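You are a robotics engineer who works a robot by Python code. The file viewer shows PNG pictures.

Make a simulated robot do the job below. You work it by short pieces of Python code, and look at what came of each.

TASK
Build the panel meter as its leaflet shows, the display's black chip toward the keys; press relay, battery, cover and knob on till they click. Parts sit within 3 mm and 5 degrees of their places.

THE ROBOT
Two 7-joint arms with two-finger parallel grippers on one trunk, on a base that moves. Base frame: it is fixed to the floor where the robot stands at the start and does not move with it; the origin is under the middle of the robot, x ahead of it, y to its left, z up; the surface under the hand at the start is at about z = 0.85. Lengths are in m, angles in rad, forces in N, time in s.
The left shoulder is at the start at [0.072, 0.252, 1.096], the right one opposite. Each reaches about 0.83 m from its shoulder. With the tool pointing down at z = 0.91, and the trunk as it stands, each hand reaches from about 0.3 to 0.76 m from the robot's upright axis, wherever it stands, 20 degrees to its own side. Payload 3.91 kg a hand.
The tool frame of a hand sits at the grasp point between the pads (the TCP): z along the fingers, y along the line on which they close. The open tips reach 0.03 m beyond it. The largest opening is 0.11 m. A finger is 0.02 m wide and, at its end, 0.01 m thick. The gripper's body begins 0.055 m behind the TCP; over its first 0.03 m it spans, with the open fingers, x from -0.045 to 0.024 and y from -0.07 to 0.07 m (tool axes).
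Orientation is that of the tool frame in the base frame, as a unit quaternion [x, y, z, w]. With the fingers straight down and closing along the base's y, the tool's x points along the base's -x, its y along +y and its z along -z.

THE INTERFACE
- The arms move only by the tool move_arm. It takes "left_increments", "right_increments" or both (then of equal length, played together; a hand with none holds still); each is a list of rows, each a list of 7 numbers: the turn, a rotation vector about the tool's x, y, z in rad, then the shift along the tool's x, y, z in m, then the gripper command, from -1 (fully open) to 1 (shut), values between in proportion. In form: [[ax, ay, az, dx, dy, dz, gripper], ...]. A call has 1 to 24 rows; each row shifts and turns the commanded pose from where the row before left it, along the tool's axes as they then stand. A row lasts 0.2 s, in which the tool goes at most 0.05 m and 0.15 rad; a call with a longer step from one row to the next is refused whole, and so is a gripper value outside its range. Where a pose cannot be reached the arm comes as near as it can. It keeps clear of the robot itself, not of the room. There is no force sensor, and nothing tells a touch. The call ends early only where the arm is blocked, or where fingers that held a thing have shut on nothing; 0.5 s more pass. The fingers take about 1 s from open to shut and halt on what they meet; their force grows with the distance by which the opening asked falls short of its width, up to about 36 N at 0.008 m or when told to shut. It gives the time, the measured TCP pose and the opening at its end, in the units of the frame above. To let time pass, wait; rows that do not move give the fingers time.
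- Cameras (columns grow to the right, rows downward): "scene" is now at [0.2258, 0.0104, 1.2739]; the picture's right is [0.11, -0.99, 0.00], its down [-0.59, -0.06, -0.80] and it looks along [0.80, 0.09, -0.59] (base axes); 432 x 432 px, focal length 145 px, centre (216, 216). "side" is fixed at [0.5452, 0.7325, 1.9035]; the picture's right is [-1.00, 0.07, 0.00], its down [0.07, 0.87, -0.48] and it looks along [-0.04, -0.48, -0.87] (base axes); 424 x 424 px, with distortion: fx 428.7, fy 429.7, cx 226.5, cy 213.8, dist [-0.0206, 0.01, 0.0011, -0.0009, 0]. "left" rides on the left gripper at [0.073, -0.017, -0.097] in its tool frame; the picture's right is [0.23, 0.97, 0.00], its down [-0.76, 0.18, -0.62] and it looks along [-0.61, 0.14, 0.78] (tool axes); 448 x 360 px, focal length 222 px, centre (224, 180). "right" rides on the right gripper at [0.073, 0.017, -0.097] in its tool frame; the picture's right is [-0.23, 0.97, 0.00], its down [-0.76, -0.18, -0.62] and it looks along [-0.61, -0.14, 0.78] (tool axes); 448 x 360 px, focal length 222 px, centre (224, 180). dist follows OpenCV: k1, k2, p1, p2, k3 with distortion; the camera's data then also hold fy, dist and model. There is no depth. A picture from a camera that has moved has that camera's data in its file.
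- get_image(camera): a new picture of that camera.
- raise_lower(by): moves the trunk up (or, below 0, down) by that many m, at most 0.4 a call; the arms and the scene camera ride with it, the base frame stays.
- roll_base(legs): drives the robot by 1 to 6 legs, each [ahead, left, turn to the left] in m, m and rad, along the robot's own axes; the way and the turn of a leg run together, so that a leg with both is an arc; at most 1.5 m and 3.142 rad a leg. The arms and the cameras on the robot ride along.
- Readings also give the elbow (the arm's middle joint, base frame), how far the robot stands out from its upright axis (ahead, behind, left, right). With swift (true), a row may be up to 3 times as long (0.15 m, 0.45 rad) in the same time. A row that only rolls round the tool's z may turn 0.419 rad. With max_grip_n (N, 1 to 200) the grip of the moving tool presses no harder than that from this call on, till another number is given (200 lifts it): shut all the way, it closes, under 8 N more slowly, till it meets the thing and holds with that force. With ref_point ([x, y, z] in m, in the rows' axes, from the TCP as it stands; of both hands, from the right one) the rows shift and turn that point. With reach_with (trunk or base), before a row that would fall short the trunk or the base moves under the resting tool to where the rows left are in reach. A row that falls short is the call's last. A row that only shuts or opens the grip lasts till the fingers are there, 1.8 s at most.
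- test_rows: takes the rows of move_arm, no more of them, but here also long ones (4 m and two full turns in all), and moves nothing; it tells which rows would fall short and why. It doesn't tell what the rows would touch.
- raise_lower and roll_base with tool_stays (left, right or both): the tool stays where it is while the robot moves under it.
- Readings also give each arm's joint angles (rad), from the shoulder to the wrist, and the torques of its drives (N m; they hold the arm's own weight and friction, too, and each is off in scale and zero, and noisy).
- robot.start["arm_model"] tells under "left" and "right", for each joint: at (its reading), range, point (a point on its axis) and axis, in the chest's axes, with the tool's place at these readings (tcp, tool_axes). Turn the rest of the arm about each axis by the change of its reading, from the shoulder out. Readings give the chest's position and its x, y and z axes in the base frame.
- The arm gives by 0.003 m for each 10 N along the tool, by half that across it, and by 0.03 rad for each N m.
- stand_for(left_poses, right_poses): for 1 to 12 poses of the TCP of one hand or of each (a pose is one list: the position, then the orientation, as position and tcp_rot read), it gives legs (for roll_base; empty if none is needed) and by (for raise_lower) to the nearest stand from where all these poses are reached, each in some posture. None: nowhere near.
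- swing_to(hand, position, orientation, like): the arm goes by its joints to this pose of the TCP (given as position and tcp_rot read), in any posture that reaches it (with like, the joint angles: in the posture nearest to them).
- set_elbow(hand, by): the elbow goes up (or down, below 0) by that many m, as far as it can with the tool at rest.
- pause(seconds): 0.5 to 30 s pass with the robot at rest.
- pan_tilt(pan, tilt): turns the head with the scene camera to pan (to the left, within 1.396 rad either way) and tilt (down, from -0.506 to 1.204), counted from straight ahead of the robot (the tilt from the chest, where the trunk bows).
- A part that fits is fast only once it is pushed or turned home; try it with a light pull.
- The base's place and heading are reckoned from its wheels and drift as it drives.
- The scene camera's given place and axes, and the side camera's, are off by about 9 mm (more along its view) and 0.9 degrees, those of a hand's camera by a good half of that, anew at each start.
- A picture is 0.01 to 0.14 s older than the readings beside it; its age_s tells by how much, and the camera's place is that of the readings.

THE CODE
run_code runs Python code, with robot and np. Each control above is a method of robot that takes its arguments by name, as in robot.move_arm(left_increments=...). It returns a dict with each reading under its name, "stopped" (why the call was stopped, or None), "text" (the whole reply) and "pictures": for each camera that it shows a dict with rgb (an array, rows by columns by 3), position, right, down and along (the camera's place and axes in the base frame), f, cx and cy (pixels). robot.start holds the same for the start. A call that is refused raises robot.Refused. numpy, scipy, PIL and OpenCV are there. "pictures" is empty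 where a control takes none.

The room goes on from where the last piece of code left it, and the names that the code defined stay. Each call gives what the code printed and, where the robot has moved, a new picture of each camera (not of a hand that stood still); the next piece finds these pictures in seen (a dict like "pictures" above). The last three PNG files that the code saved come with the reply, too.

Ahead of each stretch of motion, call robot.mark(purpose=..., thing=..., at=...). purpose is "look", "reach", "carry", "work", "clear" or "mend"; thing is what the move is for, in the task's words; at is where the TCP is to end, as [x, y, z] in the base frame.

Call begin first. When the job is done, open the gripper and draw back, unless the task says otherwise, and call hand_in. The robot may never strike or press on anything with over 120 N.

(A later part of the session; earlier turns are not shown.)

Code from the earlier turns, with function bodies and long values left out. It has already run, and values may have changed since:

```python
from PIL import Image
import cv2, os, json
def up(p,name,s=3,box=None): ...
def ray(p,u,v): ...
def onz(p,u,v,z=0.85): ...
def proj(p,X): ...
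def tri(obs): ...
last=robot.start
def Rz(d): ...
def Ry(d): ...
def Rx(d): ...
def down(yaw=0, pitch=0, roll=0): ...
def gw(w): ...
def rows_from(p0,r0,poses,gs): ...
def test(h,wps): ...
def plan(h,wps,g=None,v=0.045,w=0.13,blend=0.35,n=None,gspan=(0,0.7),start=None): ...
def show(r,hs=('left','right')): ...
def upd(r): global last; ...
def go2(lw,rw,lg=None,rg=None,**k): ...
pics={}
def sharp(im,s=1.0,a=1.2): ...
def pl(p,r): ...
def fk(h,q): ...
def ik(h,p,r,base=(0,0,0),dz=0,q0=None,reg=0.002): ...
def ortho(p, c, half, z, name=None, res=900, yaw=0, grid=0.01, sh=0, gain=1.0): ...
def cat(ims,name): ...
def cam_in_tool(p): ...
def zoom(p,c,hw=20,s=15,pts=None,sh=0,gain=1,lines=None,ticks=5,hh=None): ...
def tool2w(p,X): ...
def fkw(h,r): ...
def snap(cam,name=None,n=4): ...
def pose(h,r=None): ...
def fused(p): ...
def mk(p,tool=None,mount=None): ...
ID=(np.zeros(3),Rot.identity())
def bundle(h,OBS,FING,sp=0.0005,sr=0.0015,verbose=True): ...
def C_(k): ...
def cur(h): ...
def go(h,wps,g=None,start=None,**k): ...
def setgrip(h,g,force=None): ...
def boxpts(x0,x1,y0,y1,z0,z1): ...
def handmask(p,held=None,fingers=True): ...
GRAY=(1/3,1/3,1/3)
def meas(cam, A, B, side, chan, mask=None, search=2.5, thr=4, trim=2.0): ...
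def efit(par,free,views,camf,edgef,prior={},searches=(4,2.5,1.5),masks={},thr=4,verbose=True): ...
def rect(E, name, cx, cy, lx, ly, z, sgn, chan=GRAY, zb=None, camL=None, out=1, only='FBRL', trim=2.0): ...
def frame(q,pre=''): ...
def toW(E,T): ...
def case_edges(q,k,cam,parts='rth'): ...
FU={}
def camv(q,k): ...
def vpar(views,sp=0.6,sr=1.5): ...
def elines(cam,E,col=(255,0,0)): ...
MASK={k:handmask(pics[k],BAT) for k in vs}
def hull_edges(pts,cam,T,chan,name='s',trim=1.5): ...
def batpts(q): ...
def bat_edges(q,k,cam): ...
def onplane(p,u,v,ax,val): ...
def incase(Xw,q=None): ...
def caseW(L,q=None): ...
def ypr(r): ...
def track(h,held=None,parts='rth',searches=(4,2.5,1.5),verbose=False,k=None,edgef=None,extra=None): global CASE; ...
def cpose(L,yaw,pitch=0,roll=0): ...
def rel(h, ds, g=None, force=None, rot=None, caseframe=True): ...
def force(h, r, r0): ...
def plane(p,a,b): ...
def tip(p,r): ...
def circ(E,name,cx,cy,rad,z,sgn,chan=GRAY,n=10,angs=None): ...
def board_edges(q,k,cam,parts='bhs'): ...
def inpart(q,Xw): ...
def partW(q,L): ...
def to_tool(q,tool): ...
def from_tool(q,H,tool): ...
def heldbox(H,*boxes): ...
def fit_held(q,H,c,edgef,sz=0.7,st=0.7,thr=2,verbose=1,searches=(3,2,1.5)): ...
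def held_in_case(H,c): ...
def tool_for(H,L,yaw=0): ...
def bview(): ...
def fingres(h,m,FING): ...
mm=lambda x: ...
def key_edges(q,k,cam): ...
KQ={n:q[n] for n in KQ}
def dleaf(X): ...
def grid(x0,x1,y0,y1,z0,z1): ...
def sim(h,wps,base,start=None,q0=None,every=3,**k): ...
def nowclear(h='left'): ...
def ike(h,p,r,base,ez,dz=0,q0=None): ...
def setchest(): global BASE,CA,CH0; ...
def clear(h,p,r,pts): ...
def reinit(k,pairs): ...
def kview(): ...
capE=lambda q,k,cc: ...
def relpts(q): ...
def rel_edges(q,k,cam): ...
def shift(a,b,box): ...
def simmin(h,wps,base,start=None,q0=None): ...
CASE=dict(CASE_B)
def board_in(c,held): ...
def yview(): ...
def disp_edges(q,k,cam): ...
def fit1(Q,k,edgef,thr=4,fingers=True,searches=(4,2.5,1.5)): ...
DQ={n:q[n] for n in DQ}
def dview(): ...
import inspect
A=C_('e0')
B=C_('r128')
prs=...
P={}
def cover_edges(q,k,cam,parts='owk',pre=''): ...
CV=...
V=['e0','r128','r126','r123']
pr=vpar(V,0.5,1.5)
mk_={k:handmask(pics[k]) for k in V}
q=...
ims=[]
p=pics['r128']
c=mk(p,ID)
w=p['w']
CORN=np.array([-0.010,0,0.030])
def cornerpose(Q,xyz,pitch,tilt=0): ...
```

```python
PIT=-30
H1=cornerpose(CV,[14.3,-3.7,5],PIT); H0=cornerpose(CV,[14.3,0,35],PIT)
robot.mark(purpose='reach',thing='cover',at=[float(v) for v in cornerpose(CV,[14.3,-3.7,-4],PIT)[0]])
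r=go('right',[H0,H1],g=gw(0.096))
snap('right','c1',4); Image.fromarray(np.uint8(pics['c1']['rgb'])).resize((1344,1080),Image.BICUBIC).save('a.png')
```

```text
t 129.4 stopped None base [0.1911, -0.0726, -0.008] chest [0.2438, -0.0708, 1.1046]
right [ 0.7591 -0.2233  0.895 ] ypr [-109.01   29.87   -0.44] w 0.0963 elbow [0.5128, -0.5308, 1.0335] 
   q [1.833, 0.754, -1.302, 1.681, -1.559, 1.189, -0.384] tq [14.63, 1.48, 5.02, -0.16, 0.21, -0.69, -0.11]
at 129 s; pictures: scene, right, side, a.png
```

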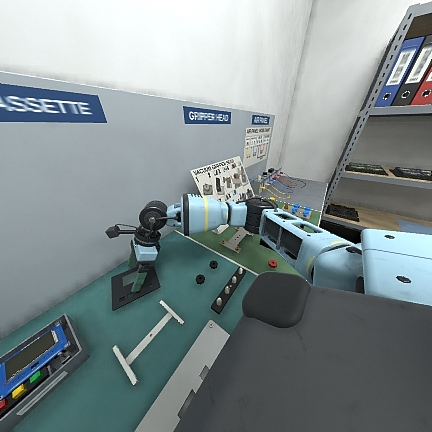

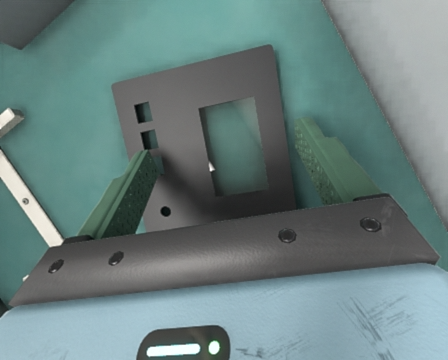

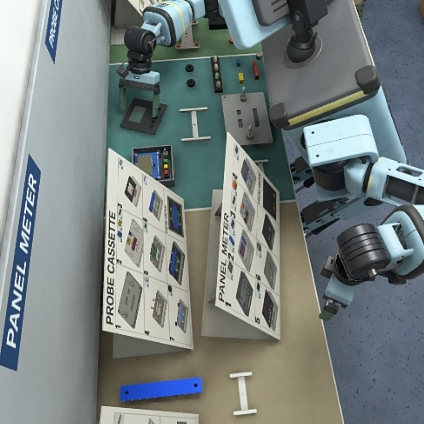

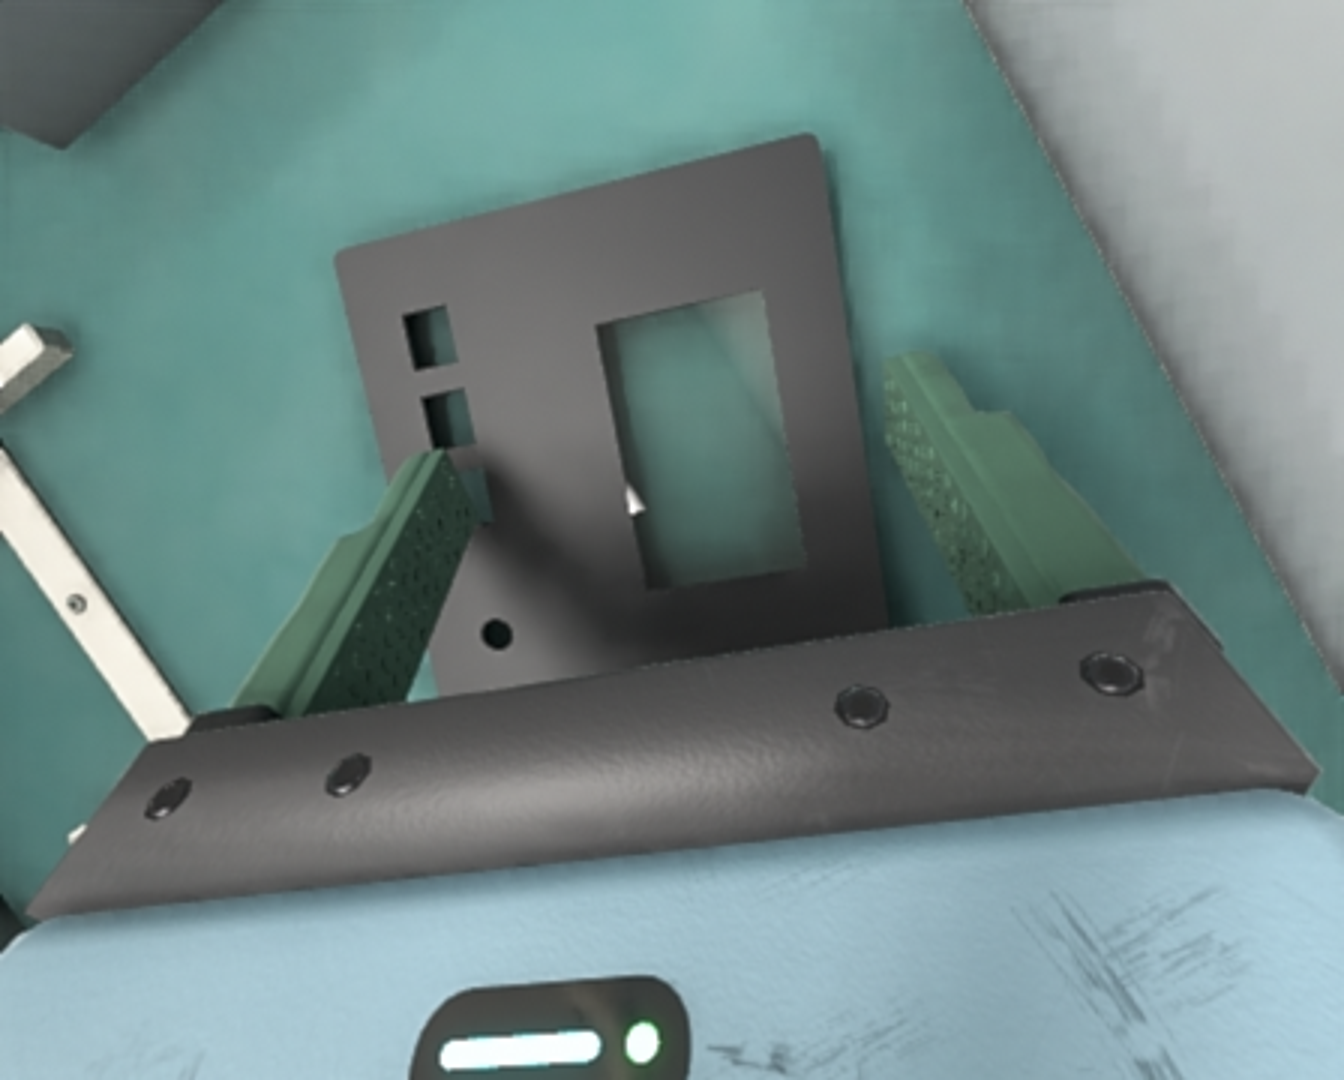

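```python
def cover_edges(q,k,cam,parts='ok',pre=''):
    T=frame(q,pre); cl=T[1].T@(cam['position']-T[0])*1000; E={}
    if 'o' in parts: rect(E,'o',0,0,q['cLX'],q['cLY'],0,-1,q.get('och',(0,1,0)),zb=-q['ct'],camL=cl,trim=6)
    if 'w' in parts: rect(E,'w',q['wx'],q['wy'],q['wlx'],q['wly'],q['wz'],1,trim=3)
    if 'k' in parts:
        for i in range(3): rect(E,'k%d'%i,q['kx'],q['ky']+20*(i-1),q['klx'],q['kly'],0,-1,(1,0,0),trim=2)
    if 's' in parts: circ(E,'s',q['sx'],q['sy'],q['sr'],0,-1,(1,0,0),n=12)
    return toW(E,T)
CV.update(sx=-39,sy=-38,sr=4)
def corners(Q,t,rr,w):
    return [inpart(Q,t+rr.apply([-0.01,s*w/2,0.03])).round(2) for s in(-1,1)]
V=['c1']
for free,och in ((['klx','kly','sx','sy','sr','kx','ky'],(0,1,0)),(['klx','kly','sx','sy','sr','kx','ky'],(-1,1,0)),(['klx','kly','sr','cLX','cLY'],(-1,1,0))):
    pr=vpar(V,0.5,1.5); q=dict(CV); q.update({n:0 for n in pr}); q['och']=och
    q=efit(q,['x','y','z','yaw','c1_a','c1_b']+free,V,camv,lambda q,k,c:cover_edges(q,k,c,'oks'),pr,searches=(4,2,1.5),masks={'c1':handmask(pics['c1'])},thr=2,verbose=2)
    cam=camv(q,'c1'); print(corners(q,*cam['tcp'],pics['c1']['w']))
w=pics['c1']['w']; pts=proj(mk(pics['c1'],ID),[[0.01,-w/2,0.03],[-0.01,-w/2,0.03],[0.01,w/2,0.03],[-0.01,w/2,0.03],[0.01,-w/2-0.01,0.03],[-0.01,-w/2-0.01,0.03]])
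zoom(pics['c1'],(210,135),110,6,hh=100,lines=elines(cam,cover_edges(q,'c1',cam,'okws')),pts=pts,gain=1.3).save('a.png')
cat([zoom(pics['c1'],(150,140),30,10,hh=45,gain=1.8),zoom(pics['c1'],(232,148),45,8,hh=56,gain=1.8)],'b.png')
```

```text
c1:oF n33 0.01; c1:oB n69 0.08; c1:oL n80 -0.00; c1:k1F n7 0.01; c1:k1B n8 0.01; c1:k1R n2 0.20; c1:k1L n6 -0.19; c1:k2F n8 0.01; c1:k2B n8 0.01; c1:k2R n6 -0.05; c1:k2L n6 0.21; c1:s0 n1 0.00; c1:s1 n1 -0.01; c1:s2 n1 0.18; c1:s3 n1 -0.14; c1:s4 n1 0.06; c1:s5 n1 -0.04; c1:s6 n1 -0.03; c1:s7 n1 -0.02; c1:s8 n1 0.09; c1:s9 n1 0.00; c1:s10 n1 0.01; c1:s11 n1 -0.09; 
x=750.34(0.13) y=-207.45(0.09) z=861.43(0.16) yaw=-19.39(0.06) c1_a=0.14(1.42) c1_b=1.52(2.23) klx=11.39(0.11) kly=13.54(0.15) sx=-39.19(0.17) sy=-36.65(0.15) sr=3.99(0.10) kx=-39.17(0.08) ky=18.37(0.09) | n 247 medres px 0.10
[array([-34.83,  -6.08,   2.86]), array([61.46, -5.06,  2.09])]
c1:oF n33 -0.00; c1:oB n78 0.00; c1:oL n78 0.01; c1:k0L n1 -1.12; c1:k1F n7 0.00; c1:k1B n8 0.01; c1:k1R n2 -0.09; c1:k1L n6 0.03; c1:k2F n8 -0.00; c1:k2B n8 0.01; c1:k2R n6 0.06; c1:k2L n6 0.03; c1:s0 n1 -0.02; c1:s1 n1 0.06; c1:s2 n1 0.15; c1:s3 n1 -0.15; c1:s4 n1 0.05; c1:s5 n1 -0.04; c1:s6 n1 -0.02; c1:s7 n1 -0.01; c1:s8 n1 0.10; c1:s9 n1 0.00; c1:s10 n1 0.00; c1:s11 n1 -0.11; 
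x=749.61(0.09) y=-206.39(0.08) z=859.47(0.14) yaw=-19.34(0.04) c1_a=0.19(1.42) c1_b=0.54(1.48) klx=11.52(0.11) kly=13.68(0.14) sx=-39.03(0.16) sy=-37.84(0.15) sr=4.03(0.10) kx=-38.96(0.08) ky=18.01(0.09) | n 255 medres px 0.01
[array([-33.76,  -6.8 ,   4.78]), array([62.53, -5.86,  4.1 ])]
c1:oF n33 0.00; c1:oB n79 -0.00; c1:oL n78 0.00; c1:k0L n1 -1.00; c1:k1F n7 0.01; c1:k1B n8 0.01; c1:k1R n2 -0.11; c1:k1L n6 0.05; c1:k2F n8 0.01; c1:k2B n8 0.01; c1:k2R n6 0.04; c1:k2L n6 0.05; c1:s0 n1 0.02; c1:s1 n1 0.13; c1:s2 n1 0.13; c1:s3 n1 -0.17; c1:s4 n1 -0.07; c1:s5 n1 -0.17; c1:s6 n1 -0.18; c1:s7 n1 0.02; c1:s8 n1 0.12; c1:s9 n1 0.02; c1:s10 n1 0.12; c1:s11 n1 0.02; 
x=749.56(0.11) y=-206.30(0.10) z=859.27(0.21) yaw=-19.35(0.04) c1_a=0.42(1.40) c1_b=0.79(1.57) klx=11.55(0.12) kly=13.69(0.14) sr=4.04(0.10) cLX=118.18(0.19) cLY=126.03(0.20) | n 256 medres px 0.01
[array([-33.69,  -6.87,   5.  ]), array([62.6 , -5.92,  4.28])]
at 129 s; pictures: a.png, b.png
```

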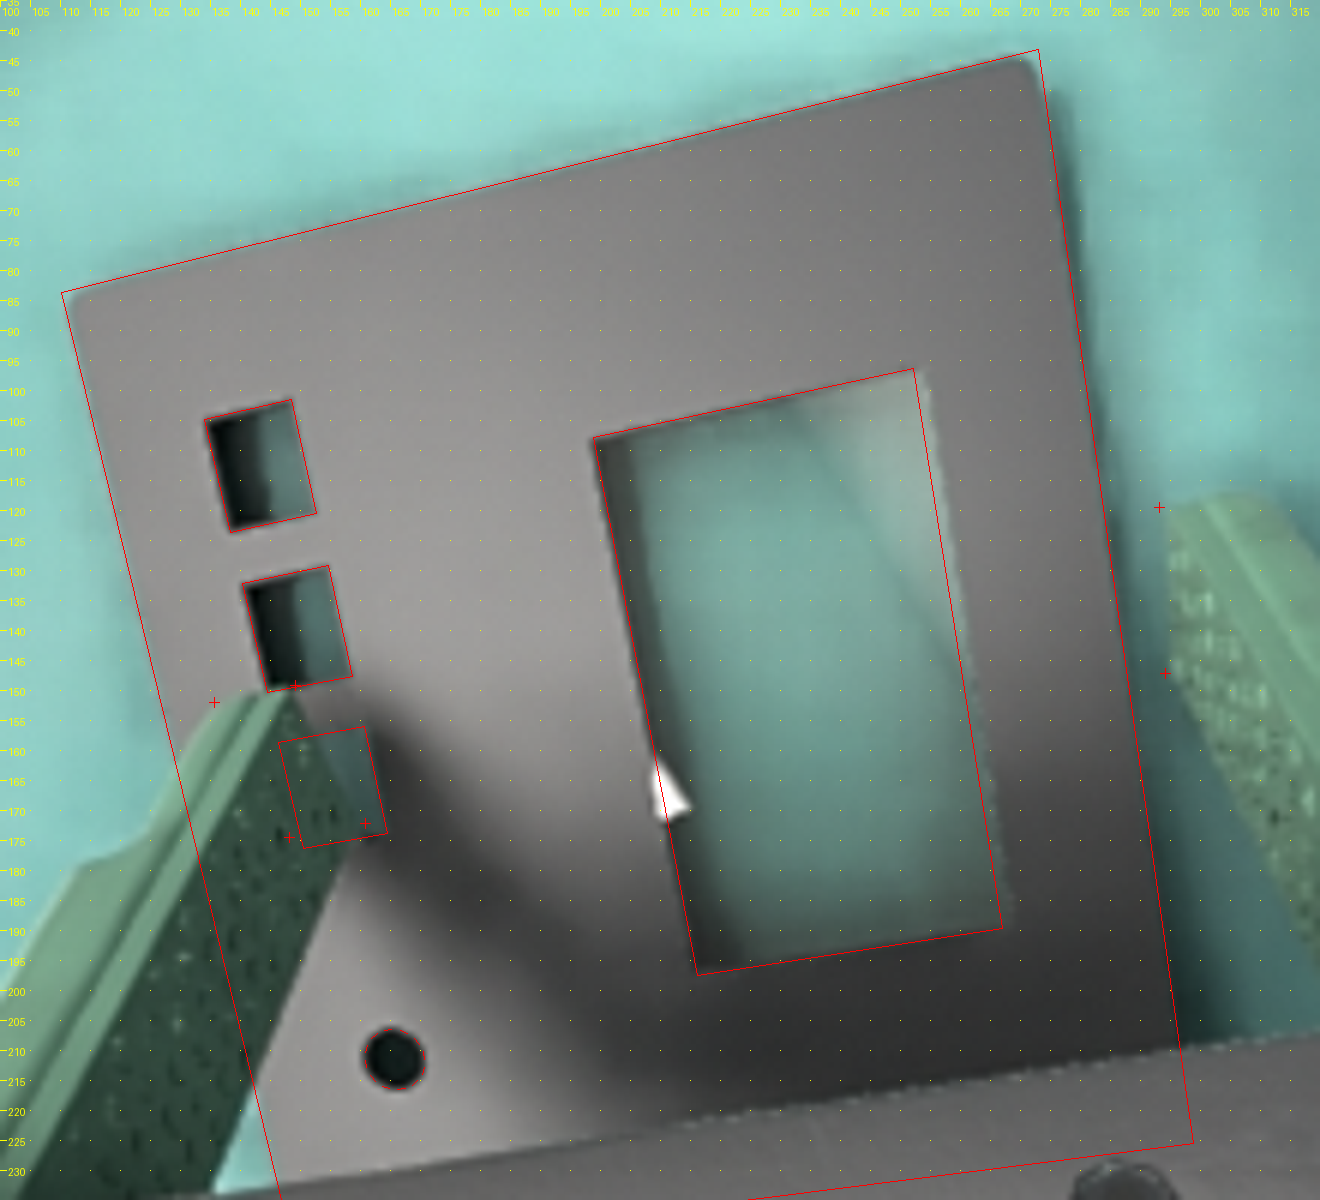

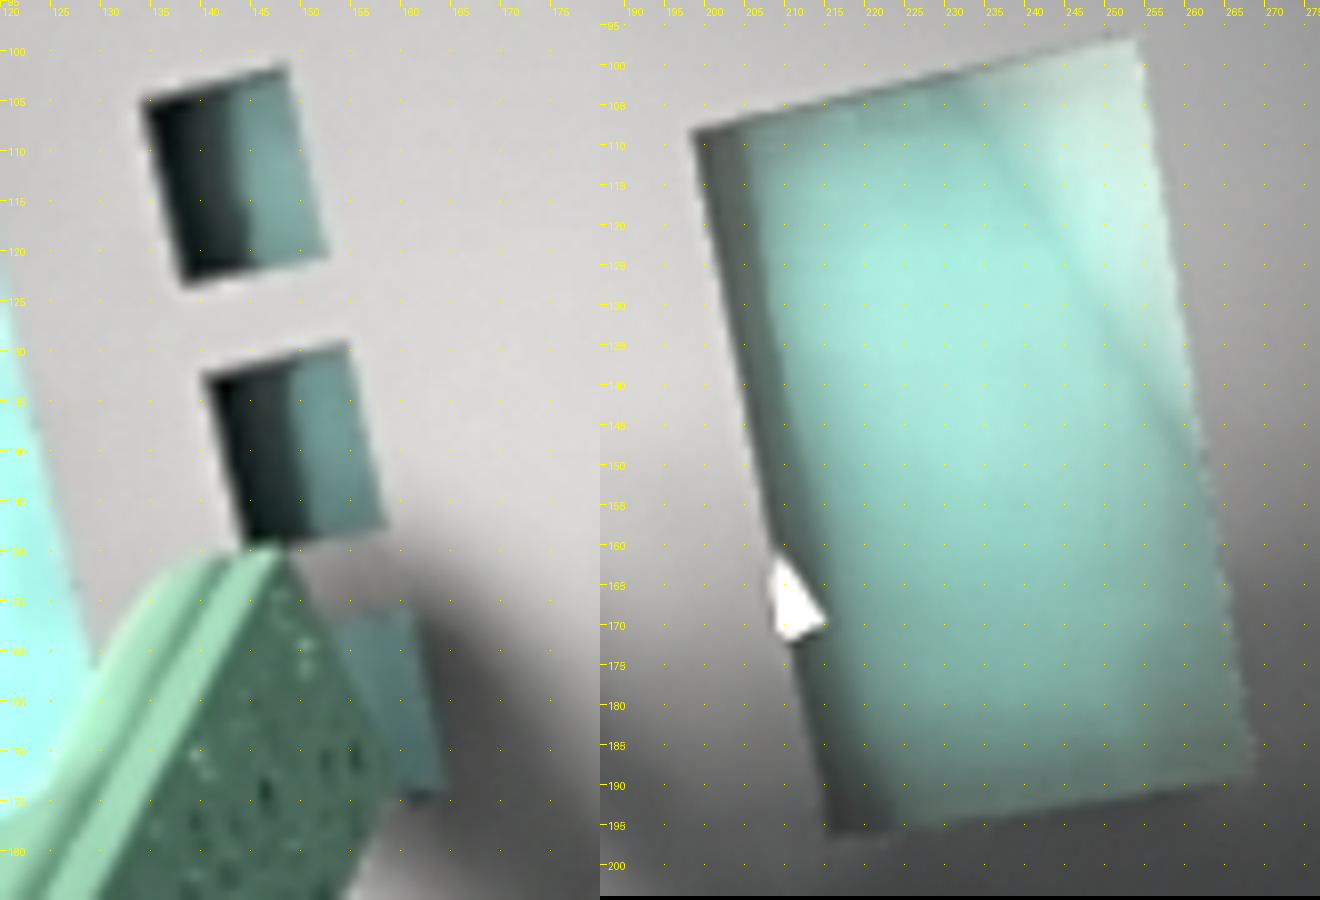

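```python
CV.update(x=749.6,y=-206.36,z=859.4,yaw=-19.34,klx=11.55,kly=13.65,sr=4.03,ct=2.5,och=(-1,1,0),cLX=118.1,cLY=126.05,wx=22,wlx=39.5)
def fitcv(k,free=()):
    snap('right',k,4); pr=vpar([k],0.7,1.5); q=dict(CV); q.update({n:0 for n in pr})
    q=efit(q,['x','y','yaw',k+'_z',k+'_a',k+'_b',*free],[k],camv,lambda q,k,c:cover_edges(q,k,c,'oks'),pr,searches=(4,2,1.5),masks={k:handmask(pics[k])},thr=2)
    cam=camv(q,k); cs=corners(q,*cam['tcp'],pics[k]['w']); print('corners',cs); return q,cam,cs
def relc(Q,ds,rot=None,**k):
    R_=Rz(Q['yaw']); return rel('right',[R_.apply(d) for d in ds],rot=None if rot is None else R_.apply(rot),caseframe=False,**k)
# turn about TCP: yaw -0.5, about cover y -0.4 (raises the back); the tips swing by +0.2 mm in x
r=relc(CV,[[0.2,2.6,-3.0]],rot=[0,-0.4,-0.5])
q,cam,cs=fitcv('c2')
zoom(pics['c2'],(150,160),30,14,gain=1.8).save('a.png')
```

```text
t 130.0 stopped None base [0.1911, -0.0726, -0.008] chest [0.2438, -0.0707, 1.1046]
right [ 0.7606 -0.2205  0.891 ] ypr [-109.5    29.6     0.08] w 0.0963 elbow [0.5137, -0.5305, 1.0325] 
   q [1.831, 0.745, -1.311, 1.684, -1.583, 1.18, -0.358] tq [15.0, 1.43, 5.06, -0.55, 0.15, -0.76, -0.04]
x=749.75(0.07) y=-206.44(0.07) yaw=-19.33(0.04) c2_z=0.52(0.11) c2_a=0.70(1.46) c2_b=0.27(1.36) | n 249 medres px 0.08
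corners [array([-33.66,  -2.65,   1.07]), array([62.64, -3.01,  1.14])]
at 130 s; pictures: scene, right, side, a.png
```

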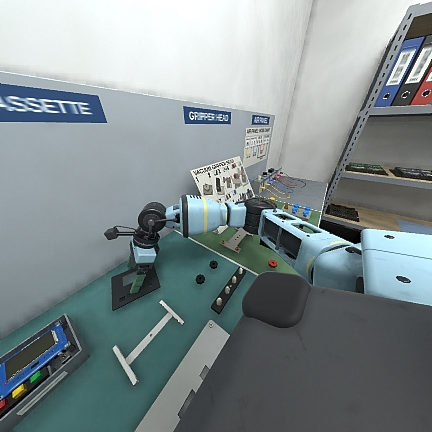

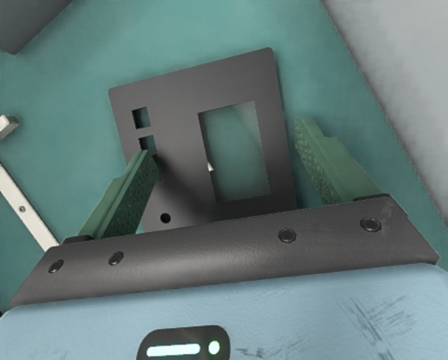

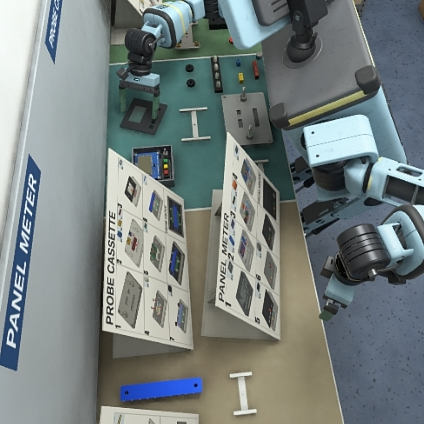

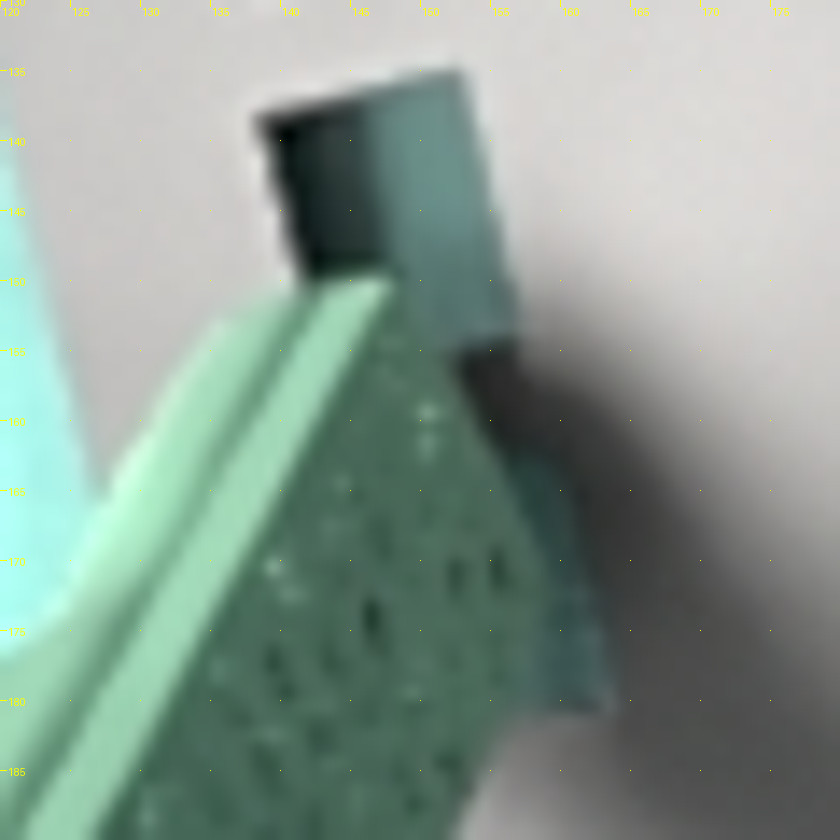

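```python
ref=dict(last)
r=relc(CV,[[0.25,-0.9,-2.3],[0,0,-2.4]])
q,cam,cs=fitcv('c3'); print(force('right',last,ref))
zoom(pics['c3'],(150,160),30,14,gain=1.8).save('a.png')
```

```text
t 130.7 stopped None base [0.191, -0.0726, -0.008] chest [0.2437, -0.0707, 1.1047]
right [ 0.7605 -0.2194  0.8876] ypr [-109.54   29.55    0.11] w 0.0963 elbow [0.5145, -0.5274, 1.0316] 
   q [1.824, 0.744, -1.312, 1.682, -1.588, 1.175, -0.36] tq [14.05, 1.4, 4.8, -0.25, 0.15, -0.82, -0.07]
x=749.47(0.07) y=-206.31(0.07) yaw=-19.33(0.04) c3_z=0.70(0.10) c3_a=0.65(1.42) c3_b=0.50(1.40) | n 256 medres px 0.10
corners [array([-33.55,  -2.66,  -2.21]), array([62.75, -3.09, -2.12])]
[-0.1857 -0.79    1.1337]
at 131 s; pictures: scene, right, side, a.png
```

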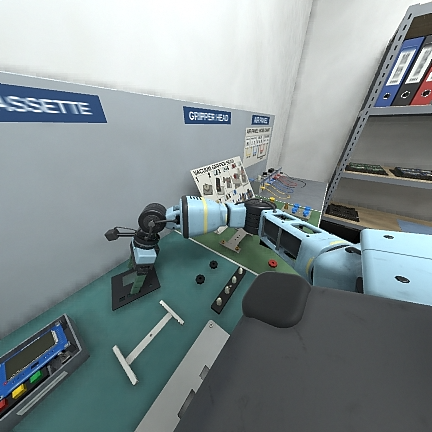

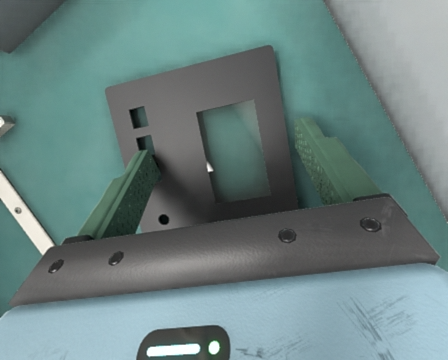

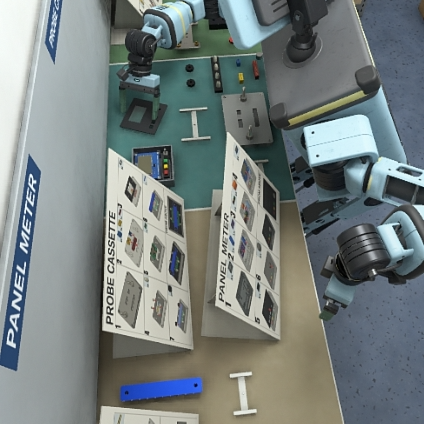

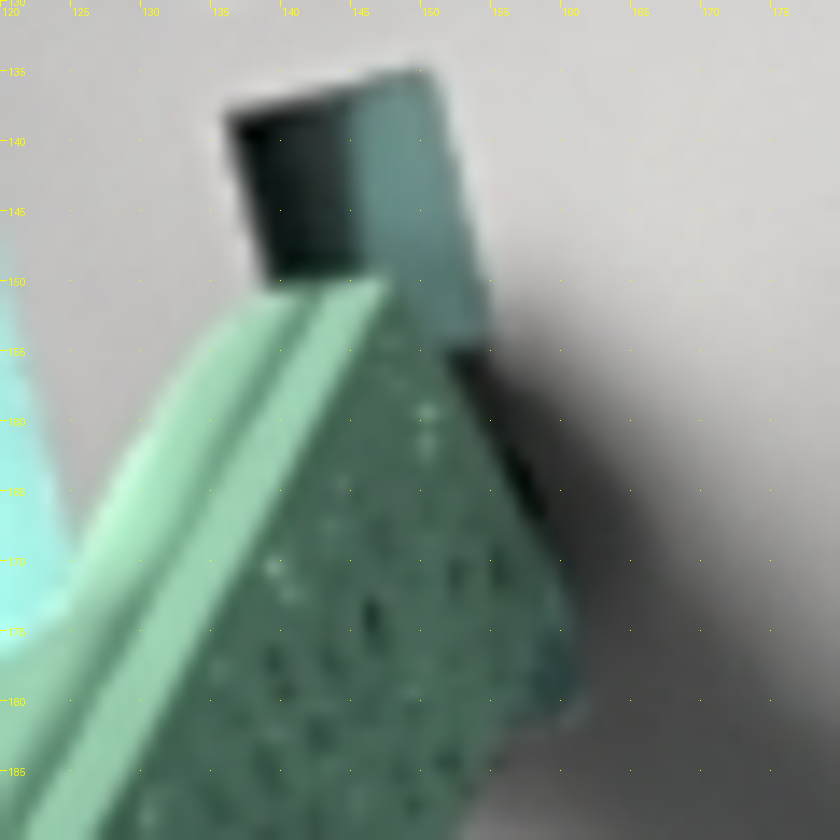

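```python
r=relc(CV,[[0,-0.4,-1.4]])
q,cam,cs=fitcv('c4'); print(force('right',last,ref))
if cs[0][2]<-3.0:
    r=setgrip('right',1,force=12)
    q,cam,cs=fitcv('c5')
    zoom(pics['c5'],(220,150),100,6,hh=70,gain=1.6).save('a.png')
```

```text
t 131.4 stopped None base [0.191, -0.0726, -0.008] chest [0.2436, -0.0707, 1.1047]
right [ 0.7607 -0.2203  0.8855] ypr [-109.58   29.72    0.  ] w 0.0964 elbow [0.5128, -0.5295, 1.0299] 
   q [1.82, 0.745, -1.312, 1.679, -1.587, 1.171, -0.365] tq [13.91, 2.03, 4.91, -1.05, 0.1, -0.69, -0.15]
x=749.58(0.07) y=-206.27(0.06) yaw=-19.30(0.04) c4_z=1.01(0.10) c4_a=0.02(1.29) c4_b=0.47(1.38) | n 255 medres px 0.00
corners [array([-33.18,  -3.1 ,  -4.14]), array([63.22, -3.53, -4.21])]
[-0.3583  0.3641  1.0633]
t 132.1 stopped None base [0.191, -0.0726, -0.008] chest [0.2437, -0.0707, 1.1047]
right [ 0.7605 -0.2204  0.8856] ypr [-109.68   29.86   -0.05] w 0.0915 elbow [0.514, -0.5304, 1.0284] 
   q [1.819, 0.747, -1.311, 1.682, -1.587, 1.168, -0.365] tq [14.5, 1.83, 4.67, -0.37, 0.15, -0.77, -0.12]
x=751.81(0.11) y=-206.82(0.09) yaw=-19.48(0.04) c5_z=0.45(0.13) c5_a=2.17(2.09) c5_b=-2.24(2.17) | n 232 medres px 0.09
corners [array([-32.88,  -3.32,  -4.23]), array([58.62, -3.57, -4.16])]
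at 132 s; pictures: scene, right, side, a.png
```

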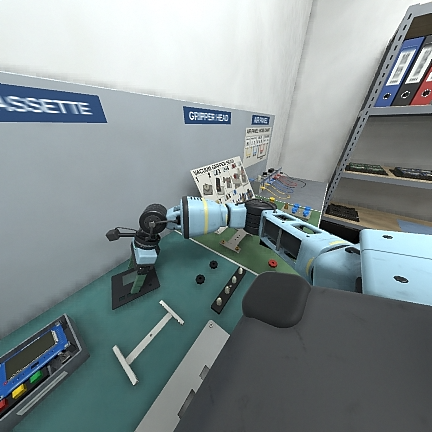

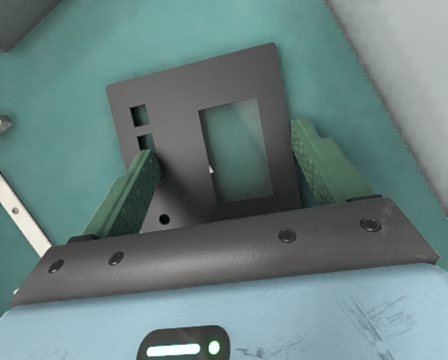

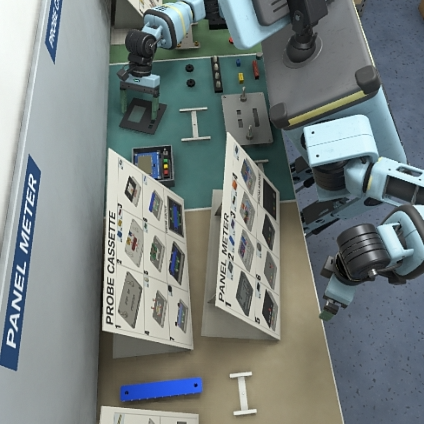

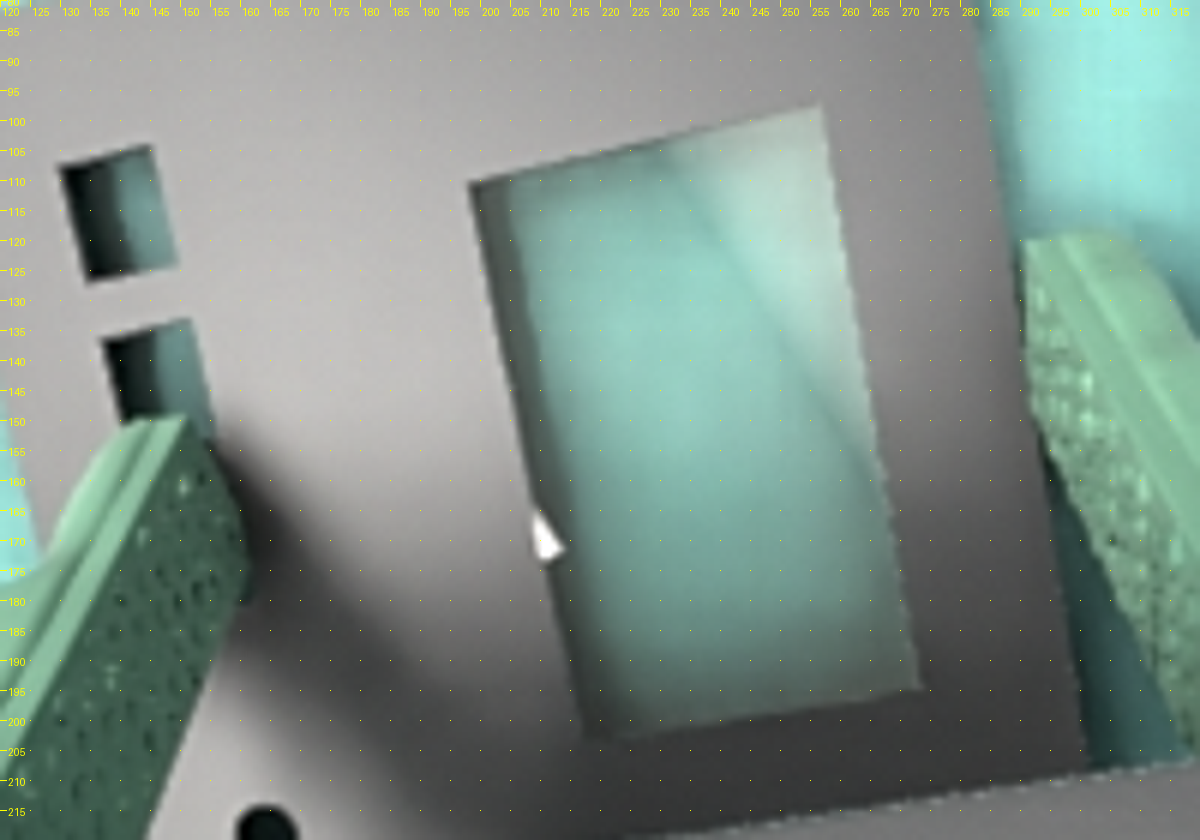

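```python
CV.update({n:q[n] for n in('x','y','yaw')}); QC5=q
robot.mark(purpose='carry',thing='cover',at=[float(v) for v in cornerpose(CASE,[13,-3.5,39],PIT,3.5)[0]])
p,rr=cur('right')
r=go('right',[(p+[0,0,0.06],rr)],v=0.02)
snap('right','c6',4)
cat([zoom(pics['c5'],(200,140),110,4,gain=1.3),zoom(pics['c6'],(200,140),110,4,gain=1.3)],'a.png')
print(DQ,KQ)
```

```text
t 133.3 stopped None base [0.191, -0.0726, -0.008] chest [0.2436, -0.0708, 1.1048]
right [ 0.7598 -0.2202  0.9462] ypr [-109.68   29.86    0.08] w 0.0915 elbow [0.5162, -0.5313, 1.0557] 
   q [1.927, 0.75, -1.285, 1.695, -1.513, 1.257, -0.328] tq [15.09, 0.73, 5.52, -1.61, 0.25, -0.78, -0.12]
{'x': 787.8139064081702, 'y': -430.4760088877841, 'z': 851.3642972331861, 'yaw': 15.269836476986939, 'lx': 70.1, 'ly': 93.1, 't': 1.6455418778156372, 'sx': 5.699916607816131, 'sy': -0.24679037317268232, 'slx': 40.39401246597206, 'sly': 64.57572888822945, 'sz': 8.131600373046828} {'x': 344.5656445681124, 'y': 589.2847660033731, 'z': 849.8937465621508, 'yaw': -17.794033553320343, 'lx': 17.4184118146654, 'ly': 62.04378885308055, 't': 11.96941387483425, 'p': 20.000752737338292, 'cx': 10.706747141717493, 'cy': 12.529457325441253, 'h': 18.0379443356638}
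at 133 s; pictures: scene, right, side, a.png
```

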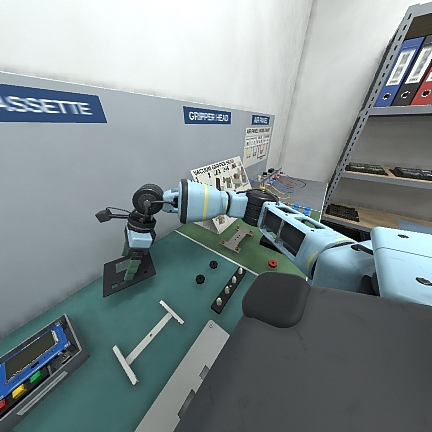

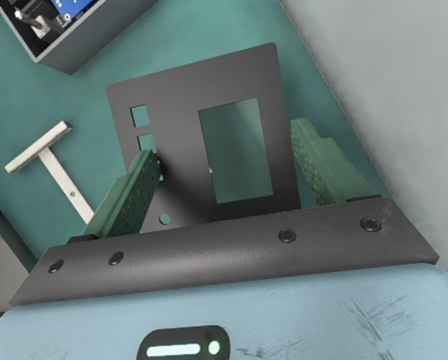

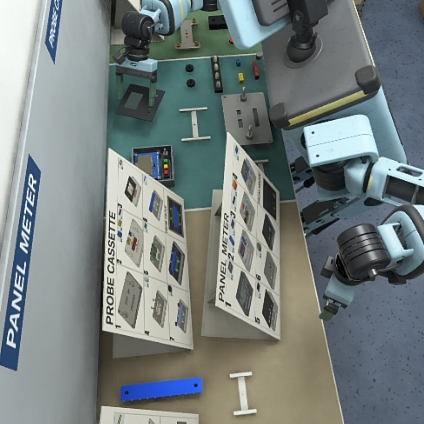

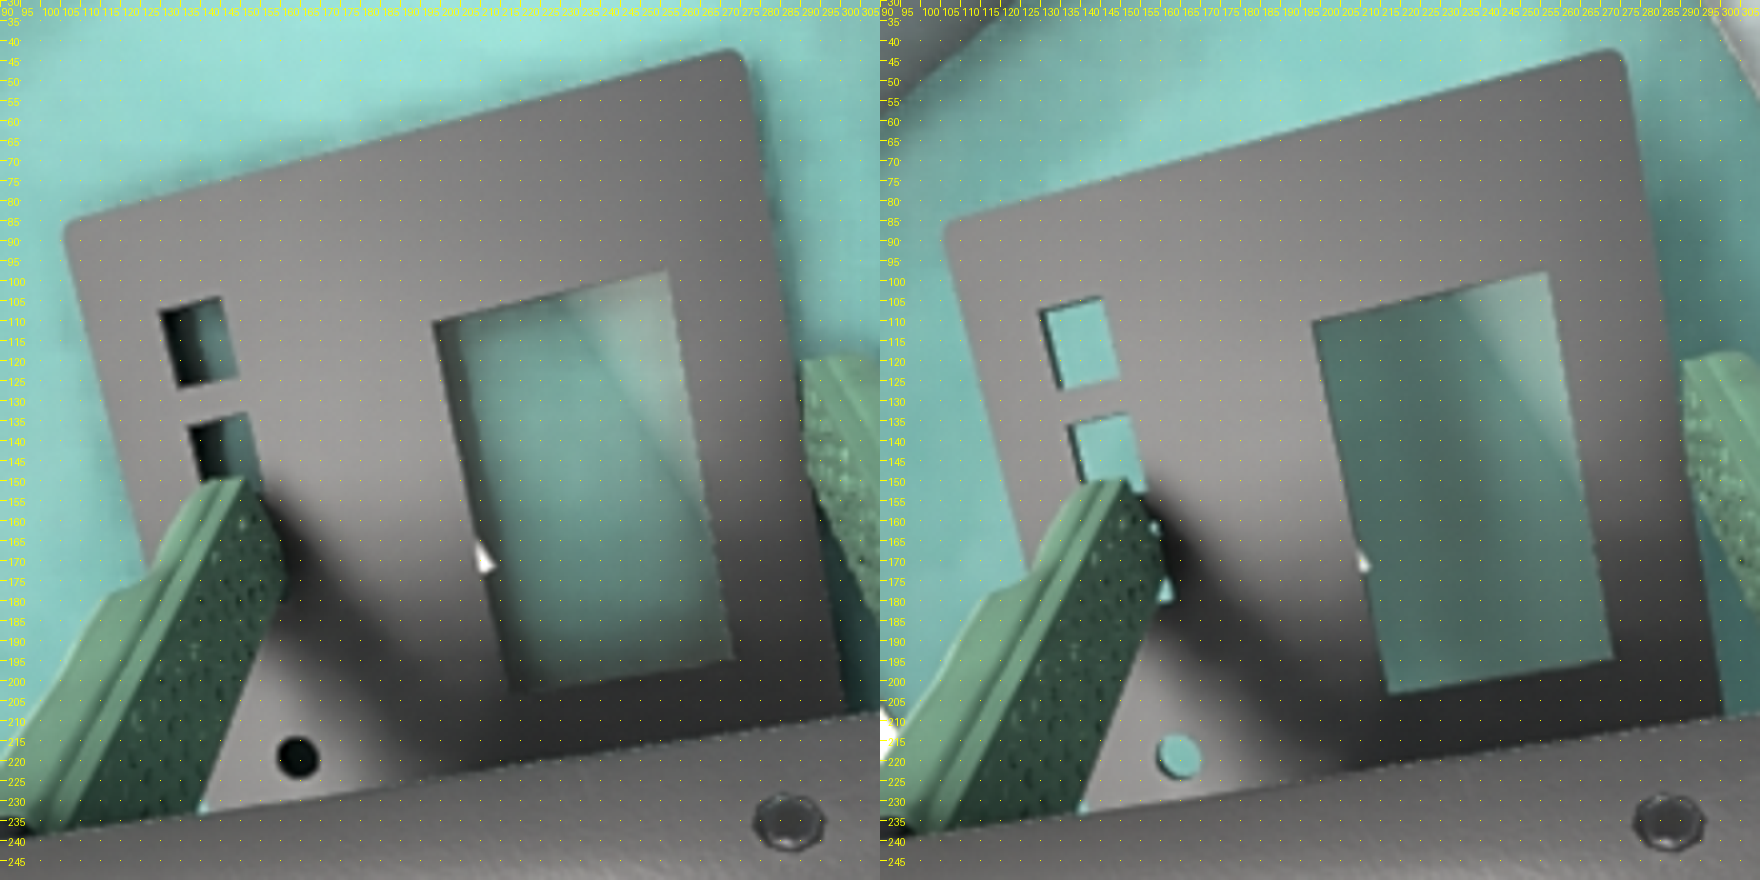

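```python
HC=to_tool(QC5,camv(QC5,'c5')['tcp']); print(HC[0]*1000,HC[1].as_euler('ZYX',degrees=True))
HCB=heldbox(HC,(-60,60,-64,64,-8.5,0.5))
def cover_tool(L,tilt=0,yaw=0,roll=0):
    R_=Rz(CASE['yaw']+yaw)*Ry(tilt)*Rx(roll)*HC[1].inv(); return caseW(L)-R_.apply(HC[0]),R_
W=[cover_tool([0,-50,68],tilt=4)]
print(W[0][0]); simmin('right',W,BASE)
r=go('right',W,v=0.03)
c=track('right',HCB,'r',k=None); print(c['k'])
held_in_case(HC,c)
q=dict(CASE)
zoom(pics[c['k']],(200,120),130,5,hh=120,lines=elines(c,case_edges(CASE,0,c,'r')),gain=1.2).save('a.png')
```

```text
[ -4.9439 -12.877   28.0694] [ 89.8811  -0.1174 149.9298]
[ 0.7326 -0.0555  0.9447]
{'upper': 165, 'fore': 87, 'wrist': 60, 'neck': 82, 'body': 47, 'cam': 65} err 0.0 [ 1.95  0.33 -1.31  1.46 -1.42  1.33 -0.51] [ 0.58 -0.4   1.06]
t 135.3 stopped None base [0.191, -0.0726, -0.008] chest [0.2437, -0.0708, 1.1048]
right [ 0.7319 -0.0561  0.9447] ypr [-89.73  29.95  -4.5 ] w 0.0915 elbow [0.5788, -0.4048, 1.0518] 
   q [1.943, 0.325, -1.299, 1.456, -1.429, 1.347, -0.515] tq [16.1, 0.66, 4.87, -0.41, 0.33, -0.8, -0.03]
x=717.26(0.17) y=1.47(0.22) yaw=4.18(0.10) r128_z=9.50(0.51) r128_a=-0.11(1.51) r128_b=0.34(1.56) | n 117 medres px 0.47
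r128 tool in case [ 17.64  -7.37 137.55] ypr [-2.18 -0.61 -0.5 ]
r128
part in case [ 22.37 -20.68 109.64] yaw 87.93 pit 0.62 rol -30.68
at 135 s; pictures: scene, right, side, a.png
```

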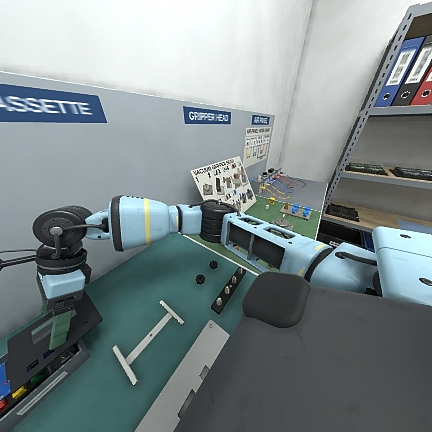

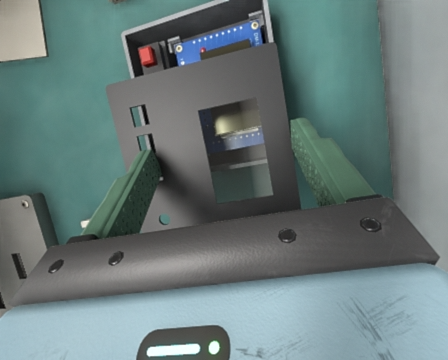

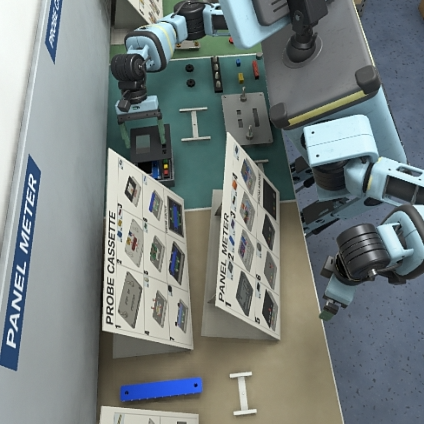

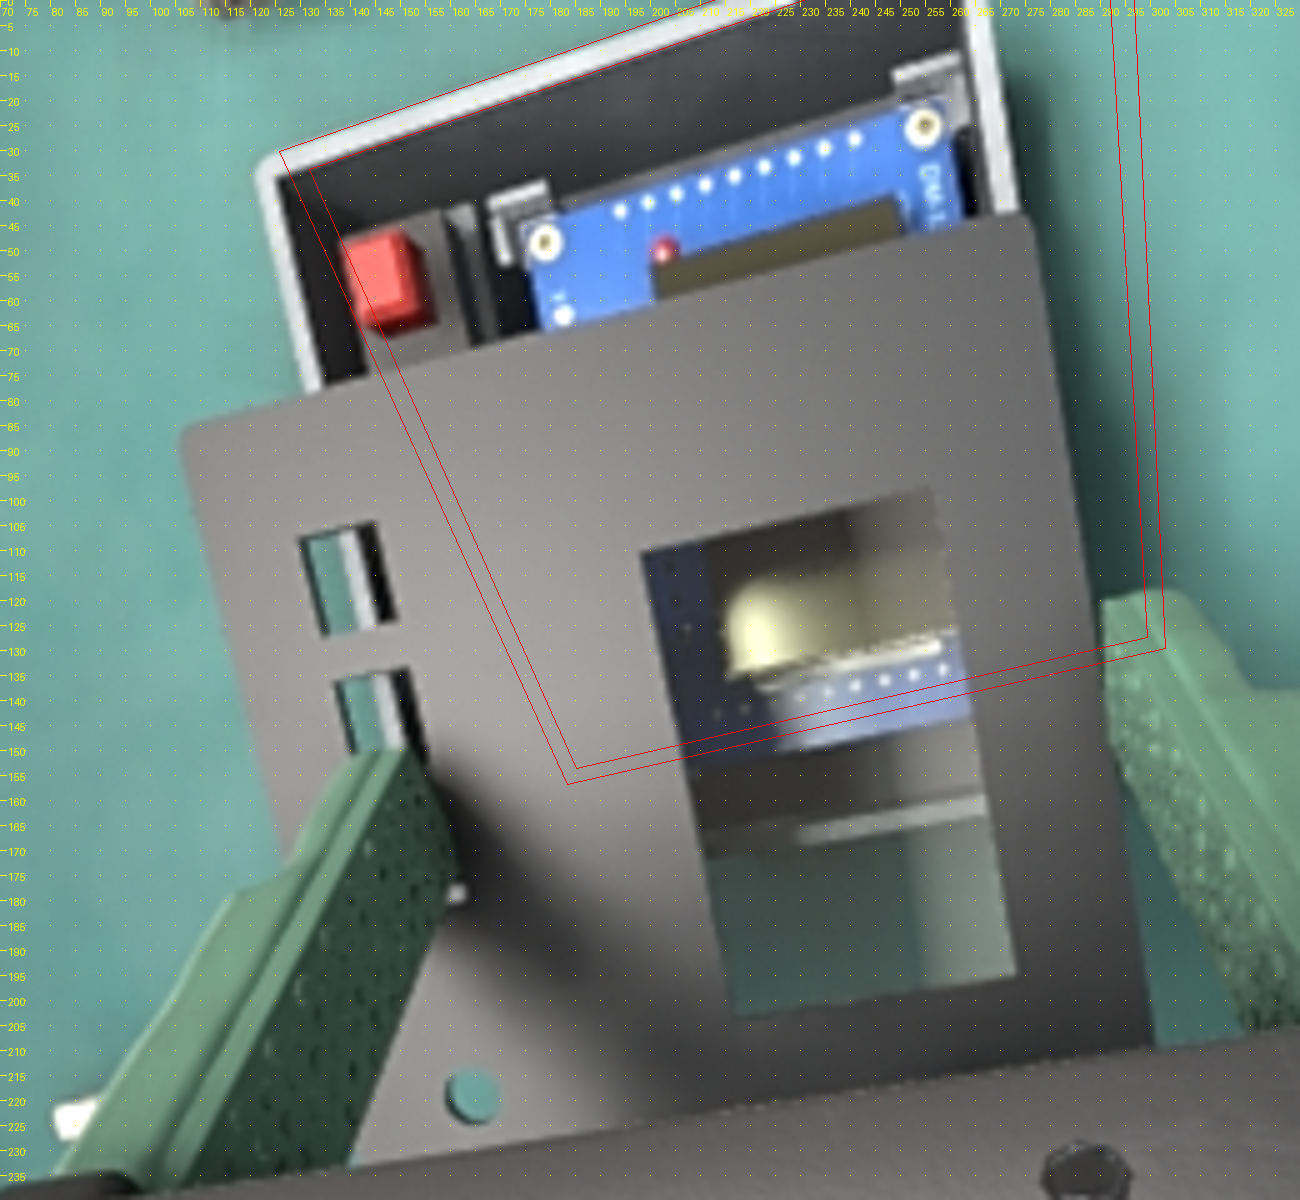

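```python
CASE.update(x=715.42,y=3.64,yaw=2.374); FU.pop('r128',None)
def covermask(k):
    p=pics[k]; c=mk(p,ID); M=np.zeros((360,448),np.uint8)
    cv2.fillConvexPoly(M,cv2.convexHull(np.round(proj(c,HCB[0])-0.5).astype(np.int32)),1)
    for b in heldbox(HC,(2.3,41.7,-33,33,0,0),*[(-43.5,-33.2,y-6.8,y+6.3,0,0) for y in(18,38)]):
        cv2.fillConvexPoly(M,cv2.convexHull(np.round(proj(c,b)-0.5).astype(np.int32)),0)
    return cv2.dilate(M,np.ones((5,5),np.uint8))
def rim_edges(q,k,cam):
    T=frame(q); E={}
    rect(E,'ro',0,0,q['LX'],q['LY'],q['H'],1,(1,0,0),trim=5); rect(E,'ri',0,0,q['LX']-2*q['wt'],q['LY']-2*q['wt'],q['H'],-1)
    return toW(E,T)
k='r128'
c=track('right',None,k=k,edgef=rim_edges,extra=lambda c:covermask(k),searches=(3,2,1.5),verbose=2)
held_in_case(HC,c)
qd=dict(DQ); X=caseW([16,-0.5,25.6])*1000; qd.update(x=X[0],y=X[1],z=X[2],yaw=CASE['yaw'])
qd=efit(qd,['x','y','yaw','z'],[k],lambda q,k:c,disp_edges,dict(z=2),searches=(2.5,1.5),masks=MASK,thr=3,verbose=2); print(incase(frame(qd)[0]),qd['yaw']-CASE['yaw'])
print(shift('c6',k,(95,35,130,110)) if False else '')
qh=from_tool(CV,HC,c['tcp'])
zoom(pics[k],(200,120),130,5,hh=120,lines=elines(c,rim_edges(CASE,0,c))+elines(c,disp_edges(qd,0,c),(0,255,0))+elines(c,cover_edges(qh,0,c,'okws'),(255,0,255)),gain=1.2).save('a.png')
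```

```text
r128:roF n30 0.09; r128:roB n16 0.11; r128:roR n18 -0.01; r128:roL n46 0.10; r128:riF n31 0.11; r128:riB n16 0.19; r128:riR n18 -0.09; r128:riL n52 0.10; 
x=715.20(0.16) y=3.53(0.10) yaw=2.32(0.07) r128_z=0.06(0.17) r128_a=-0.07(1.33) r128_b=1.53(1.78) | n 230 medres px 0.10
r128 tool in case [ 14.28 -59.99  94.  ] ypr [-92.07  29.91  -4.61]
part in case [ -0.48 -50.3   68.18] yaw 0.39 pit 4.04 rol -0.07
r128:bF n7 0.37; r128:bB n9 0.23; r128:bR n27 -0.20; r128:bL n42 -0.20; r128:gF n12 0.02; r128:gB n1 0.07; r128:gR n10 -1.20; r128:gL n24 -0.29; 
x=731.83(0.11) y=3.18(0.07) yaw=2.34(0.13) z=877.60(0.18) | n 133 medres px 0.29
[16.5987 -1.0269 26.7454] 0.01837943319249069
at 135 s; pictures: a.png
```

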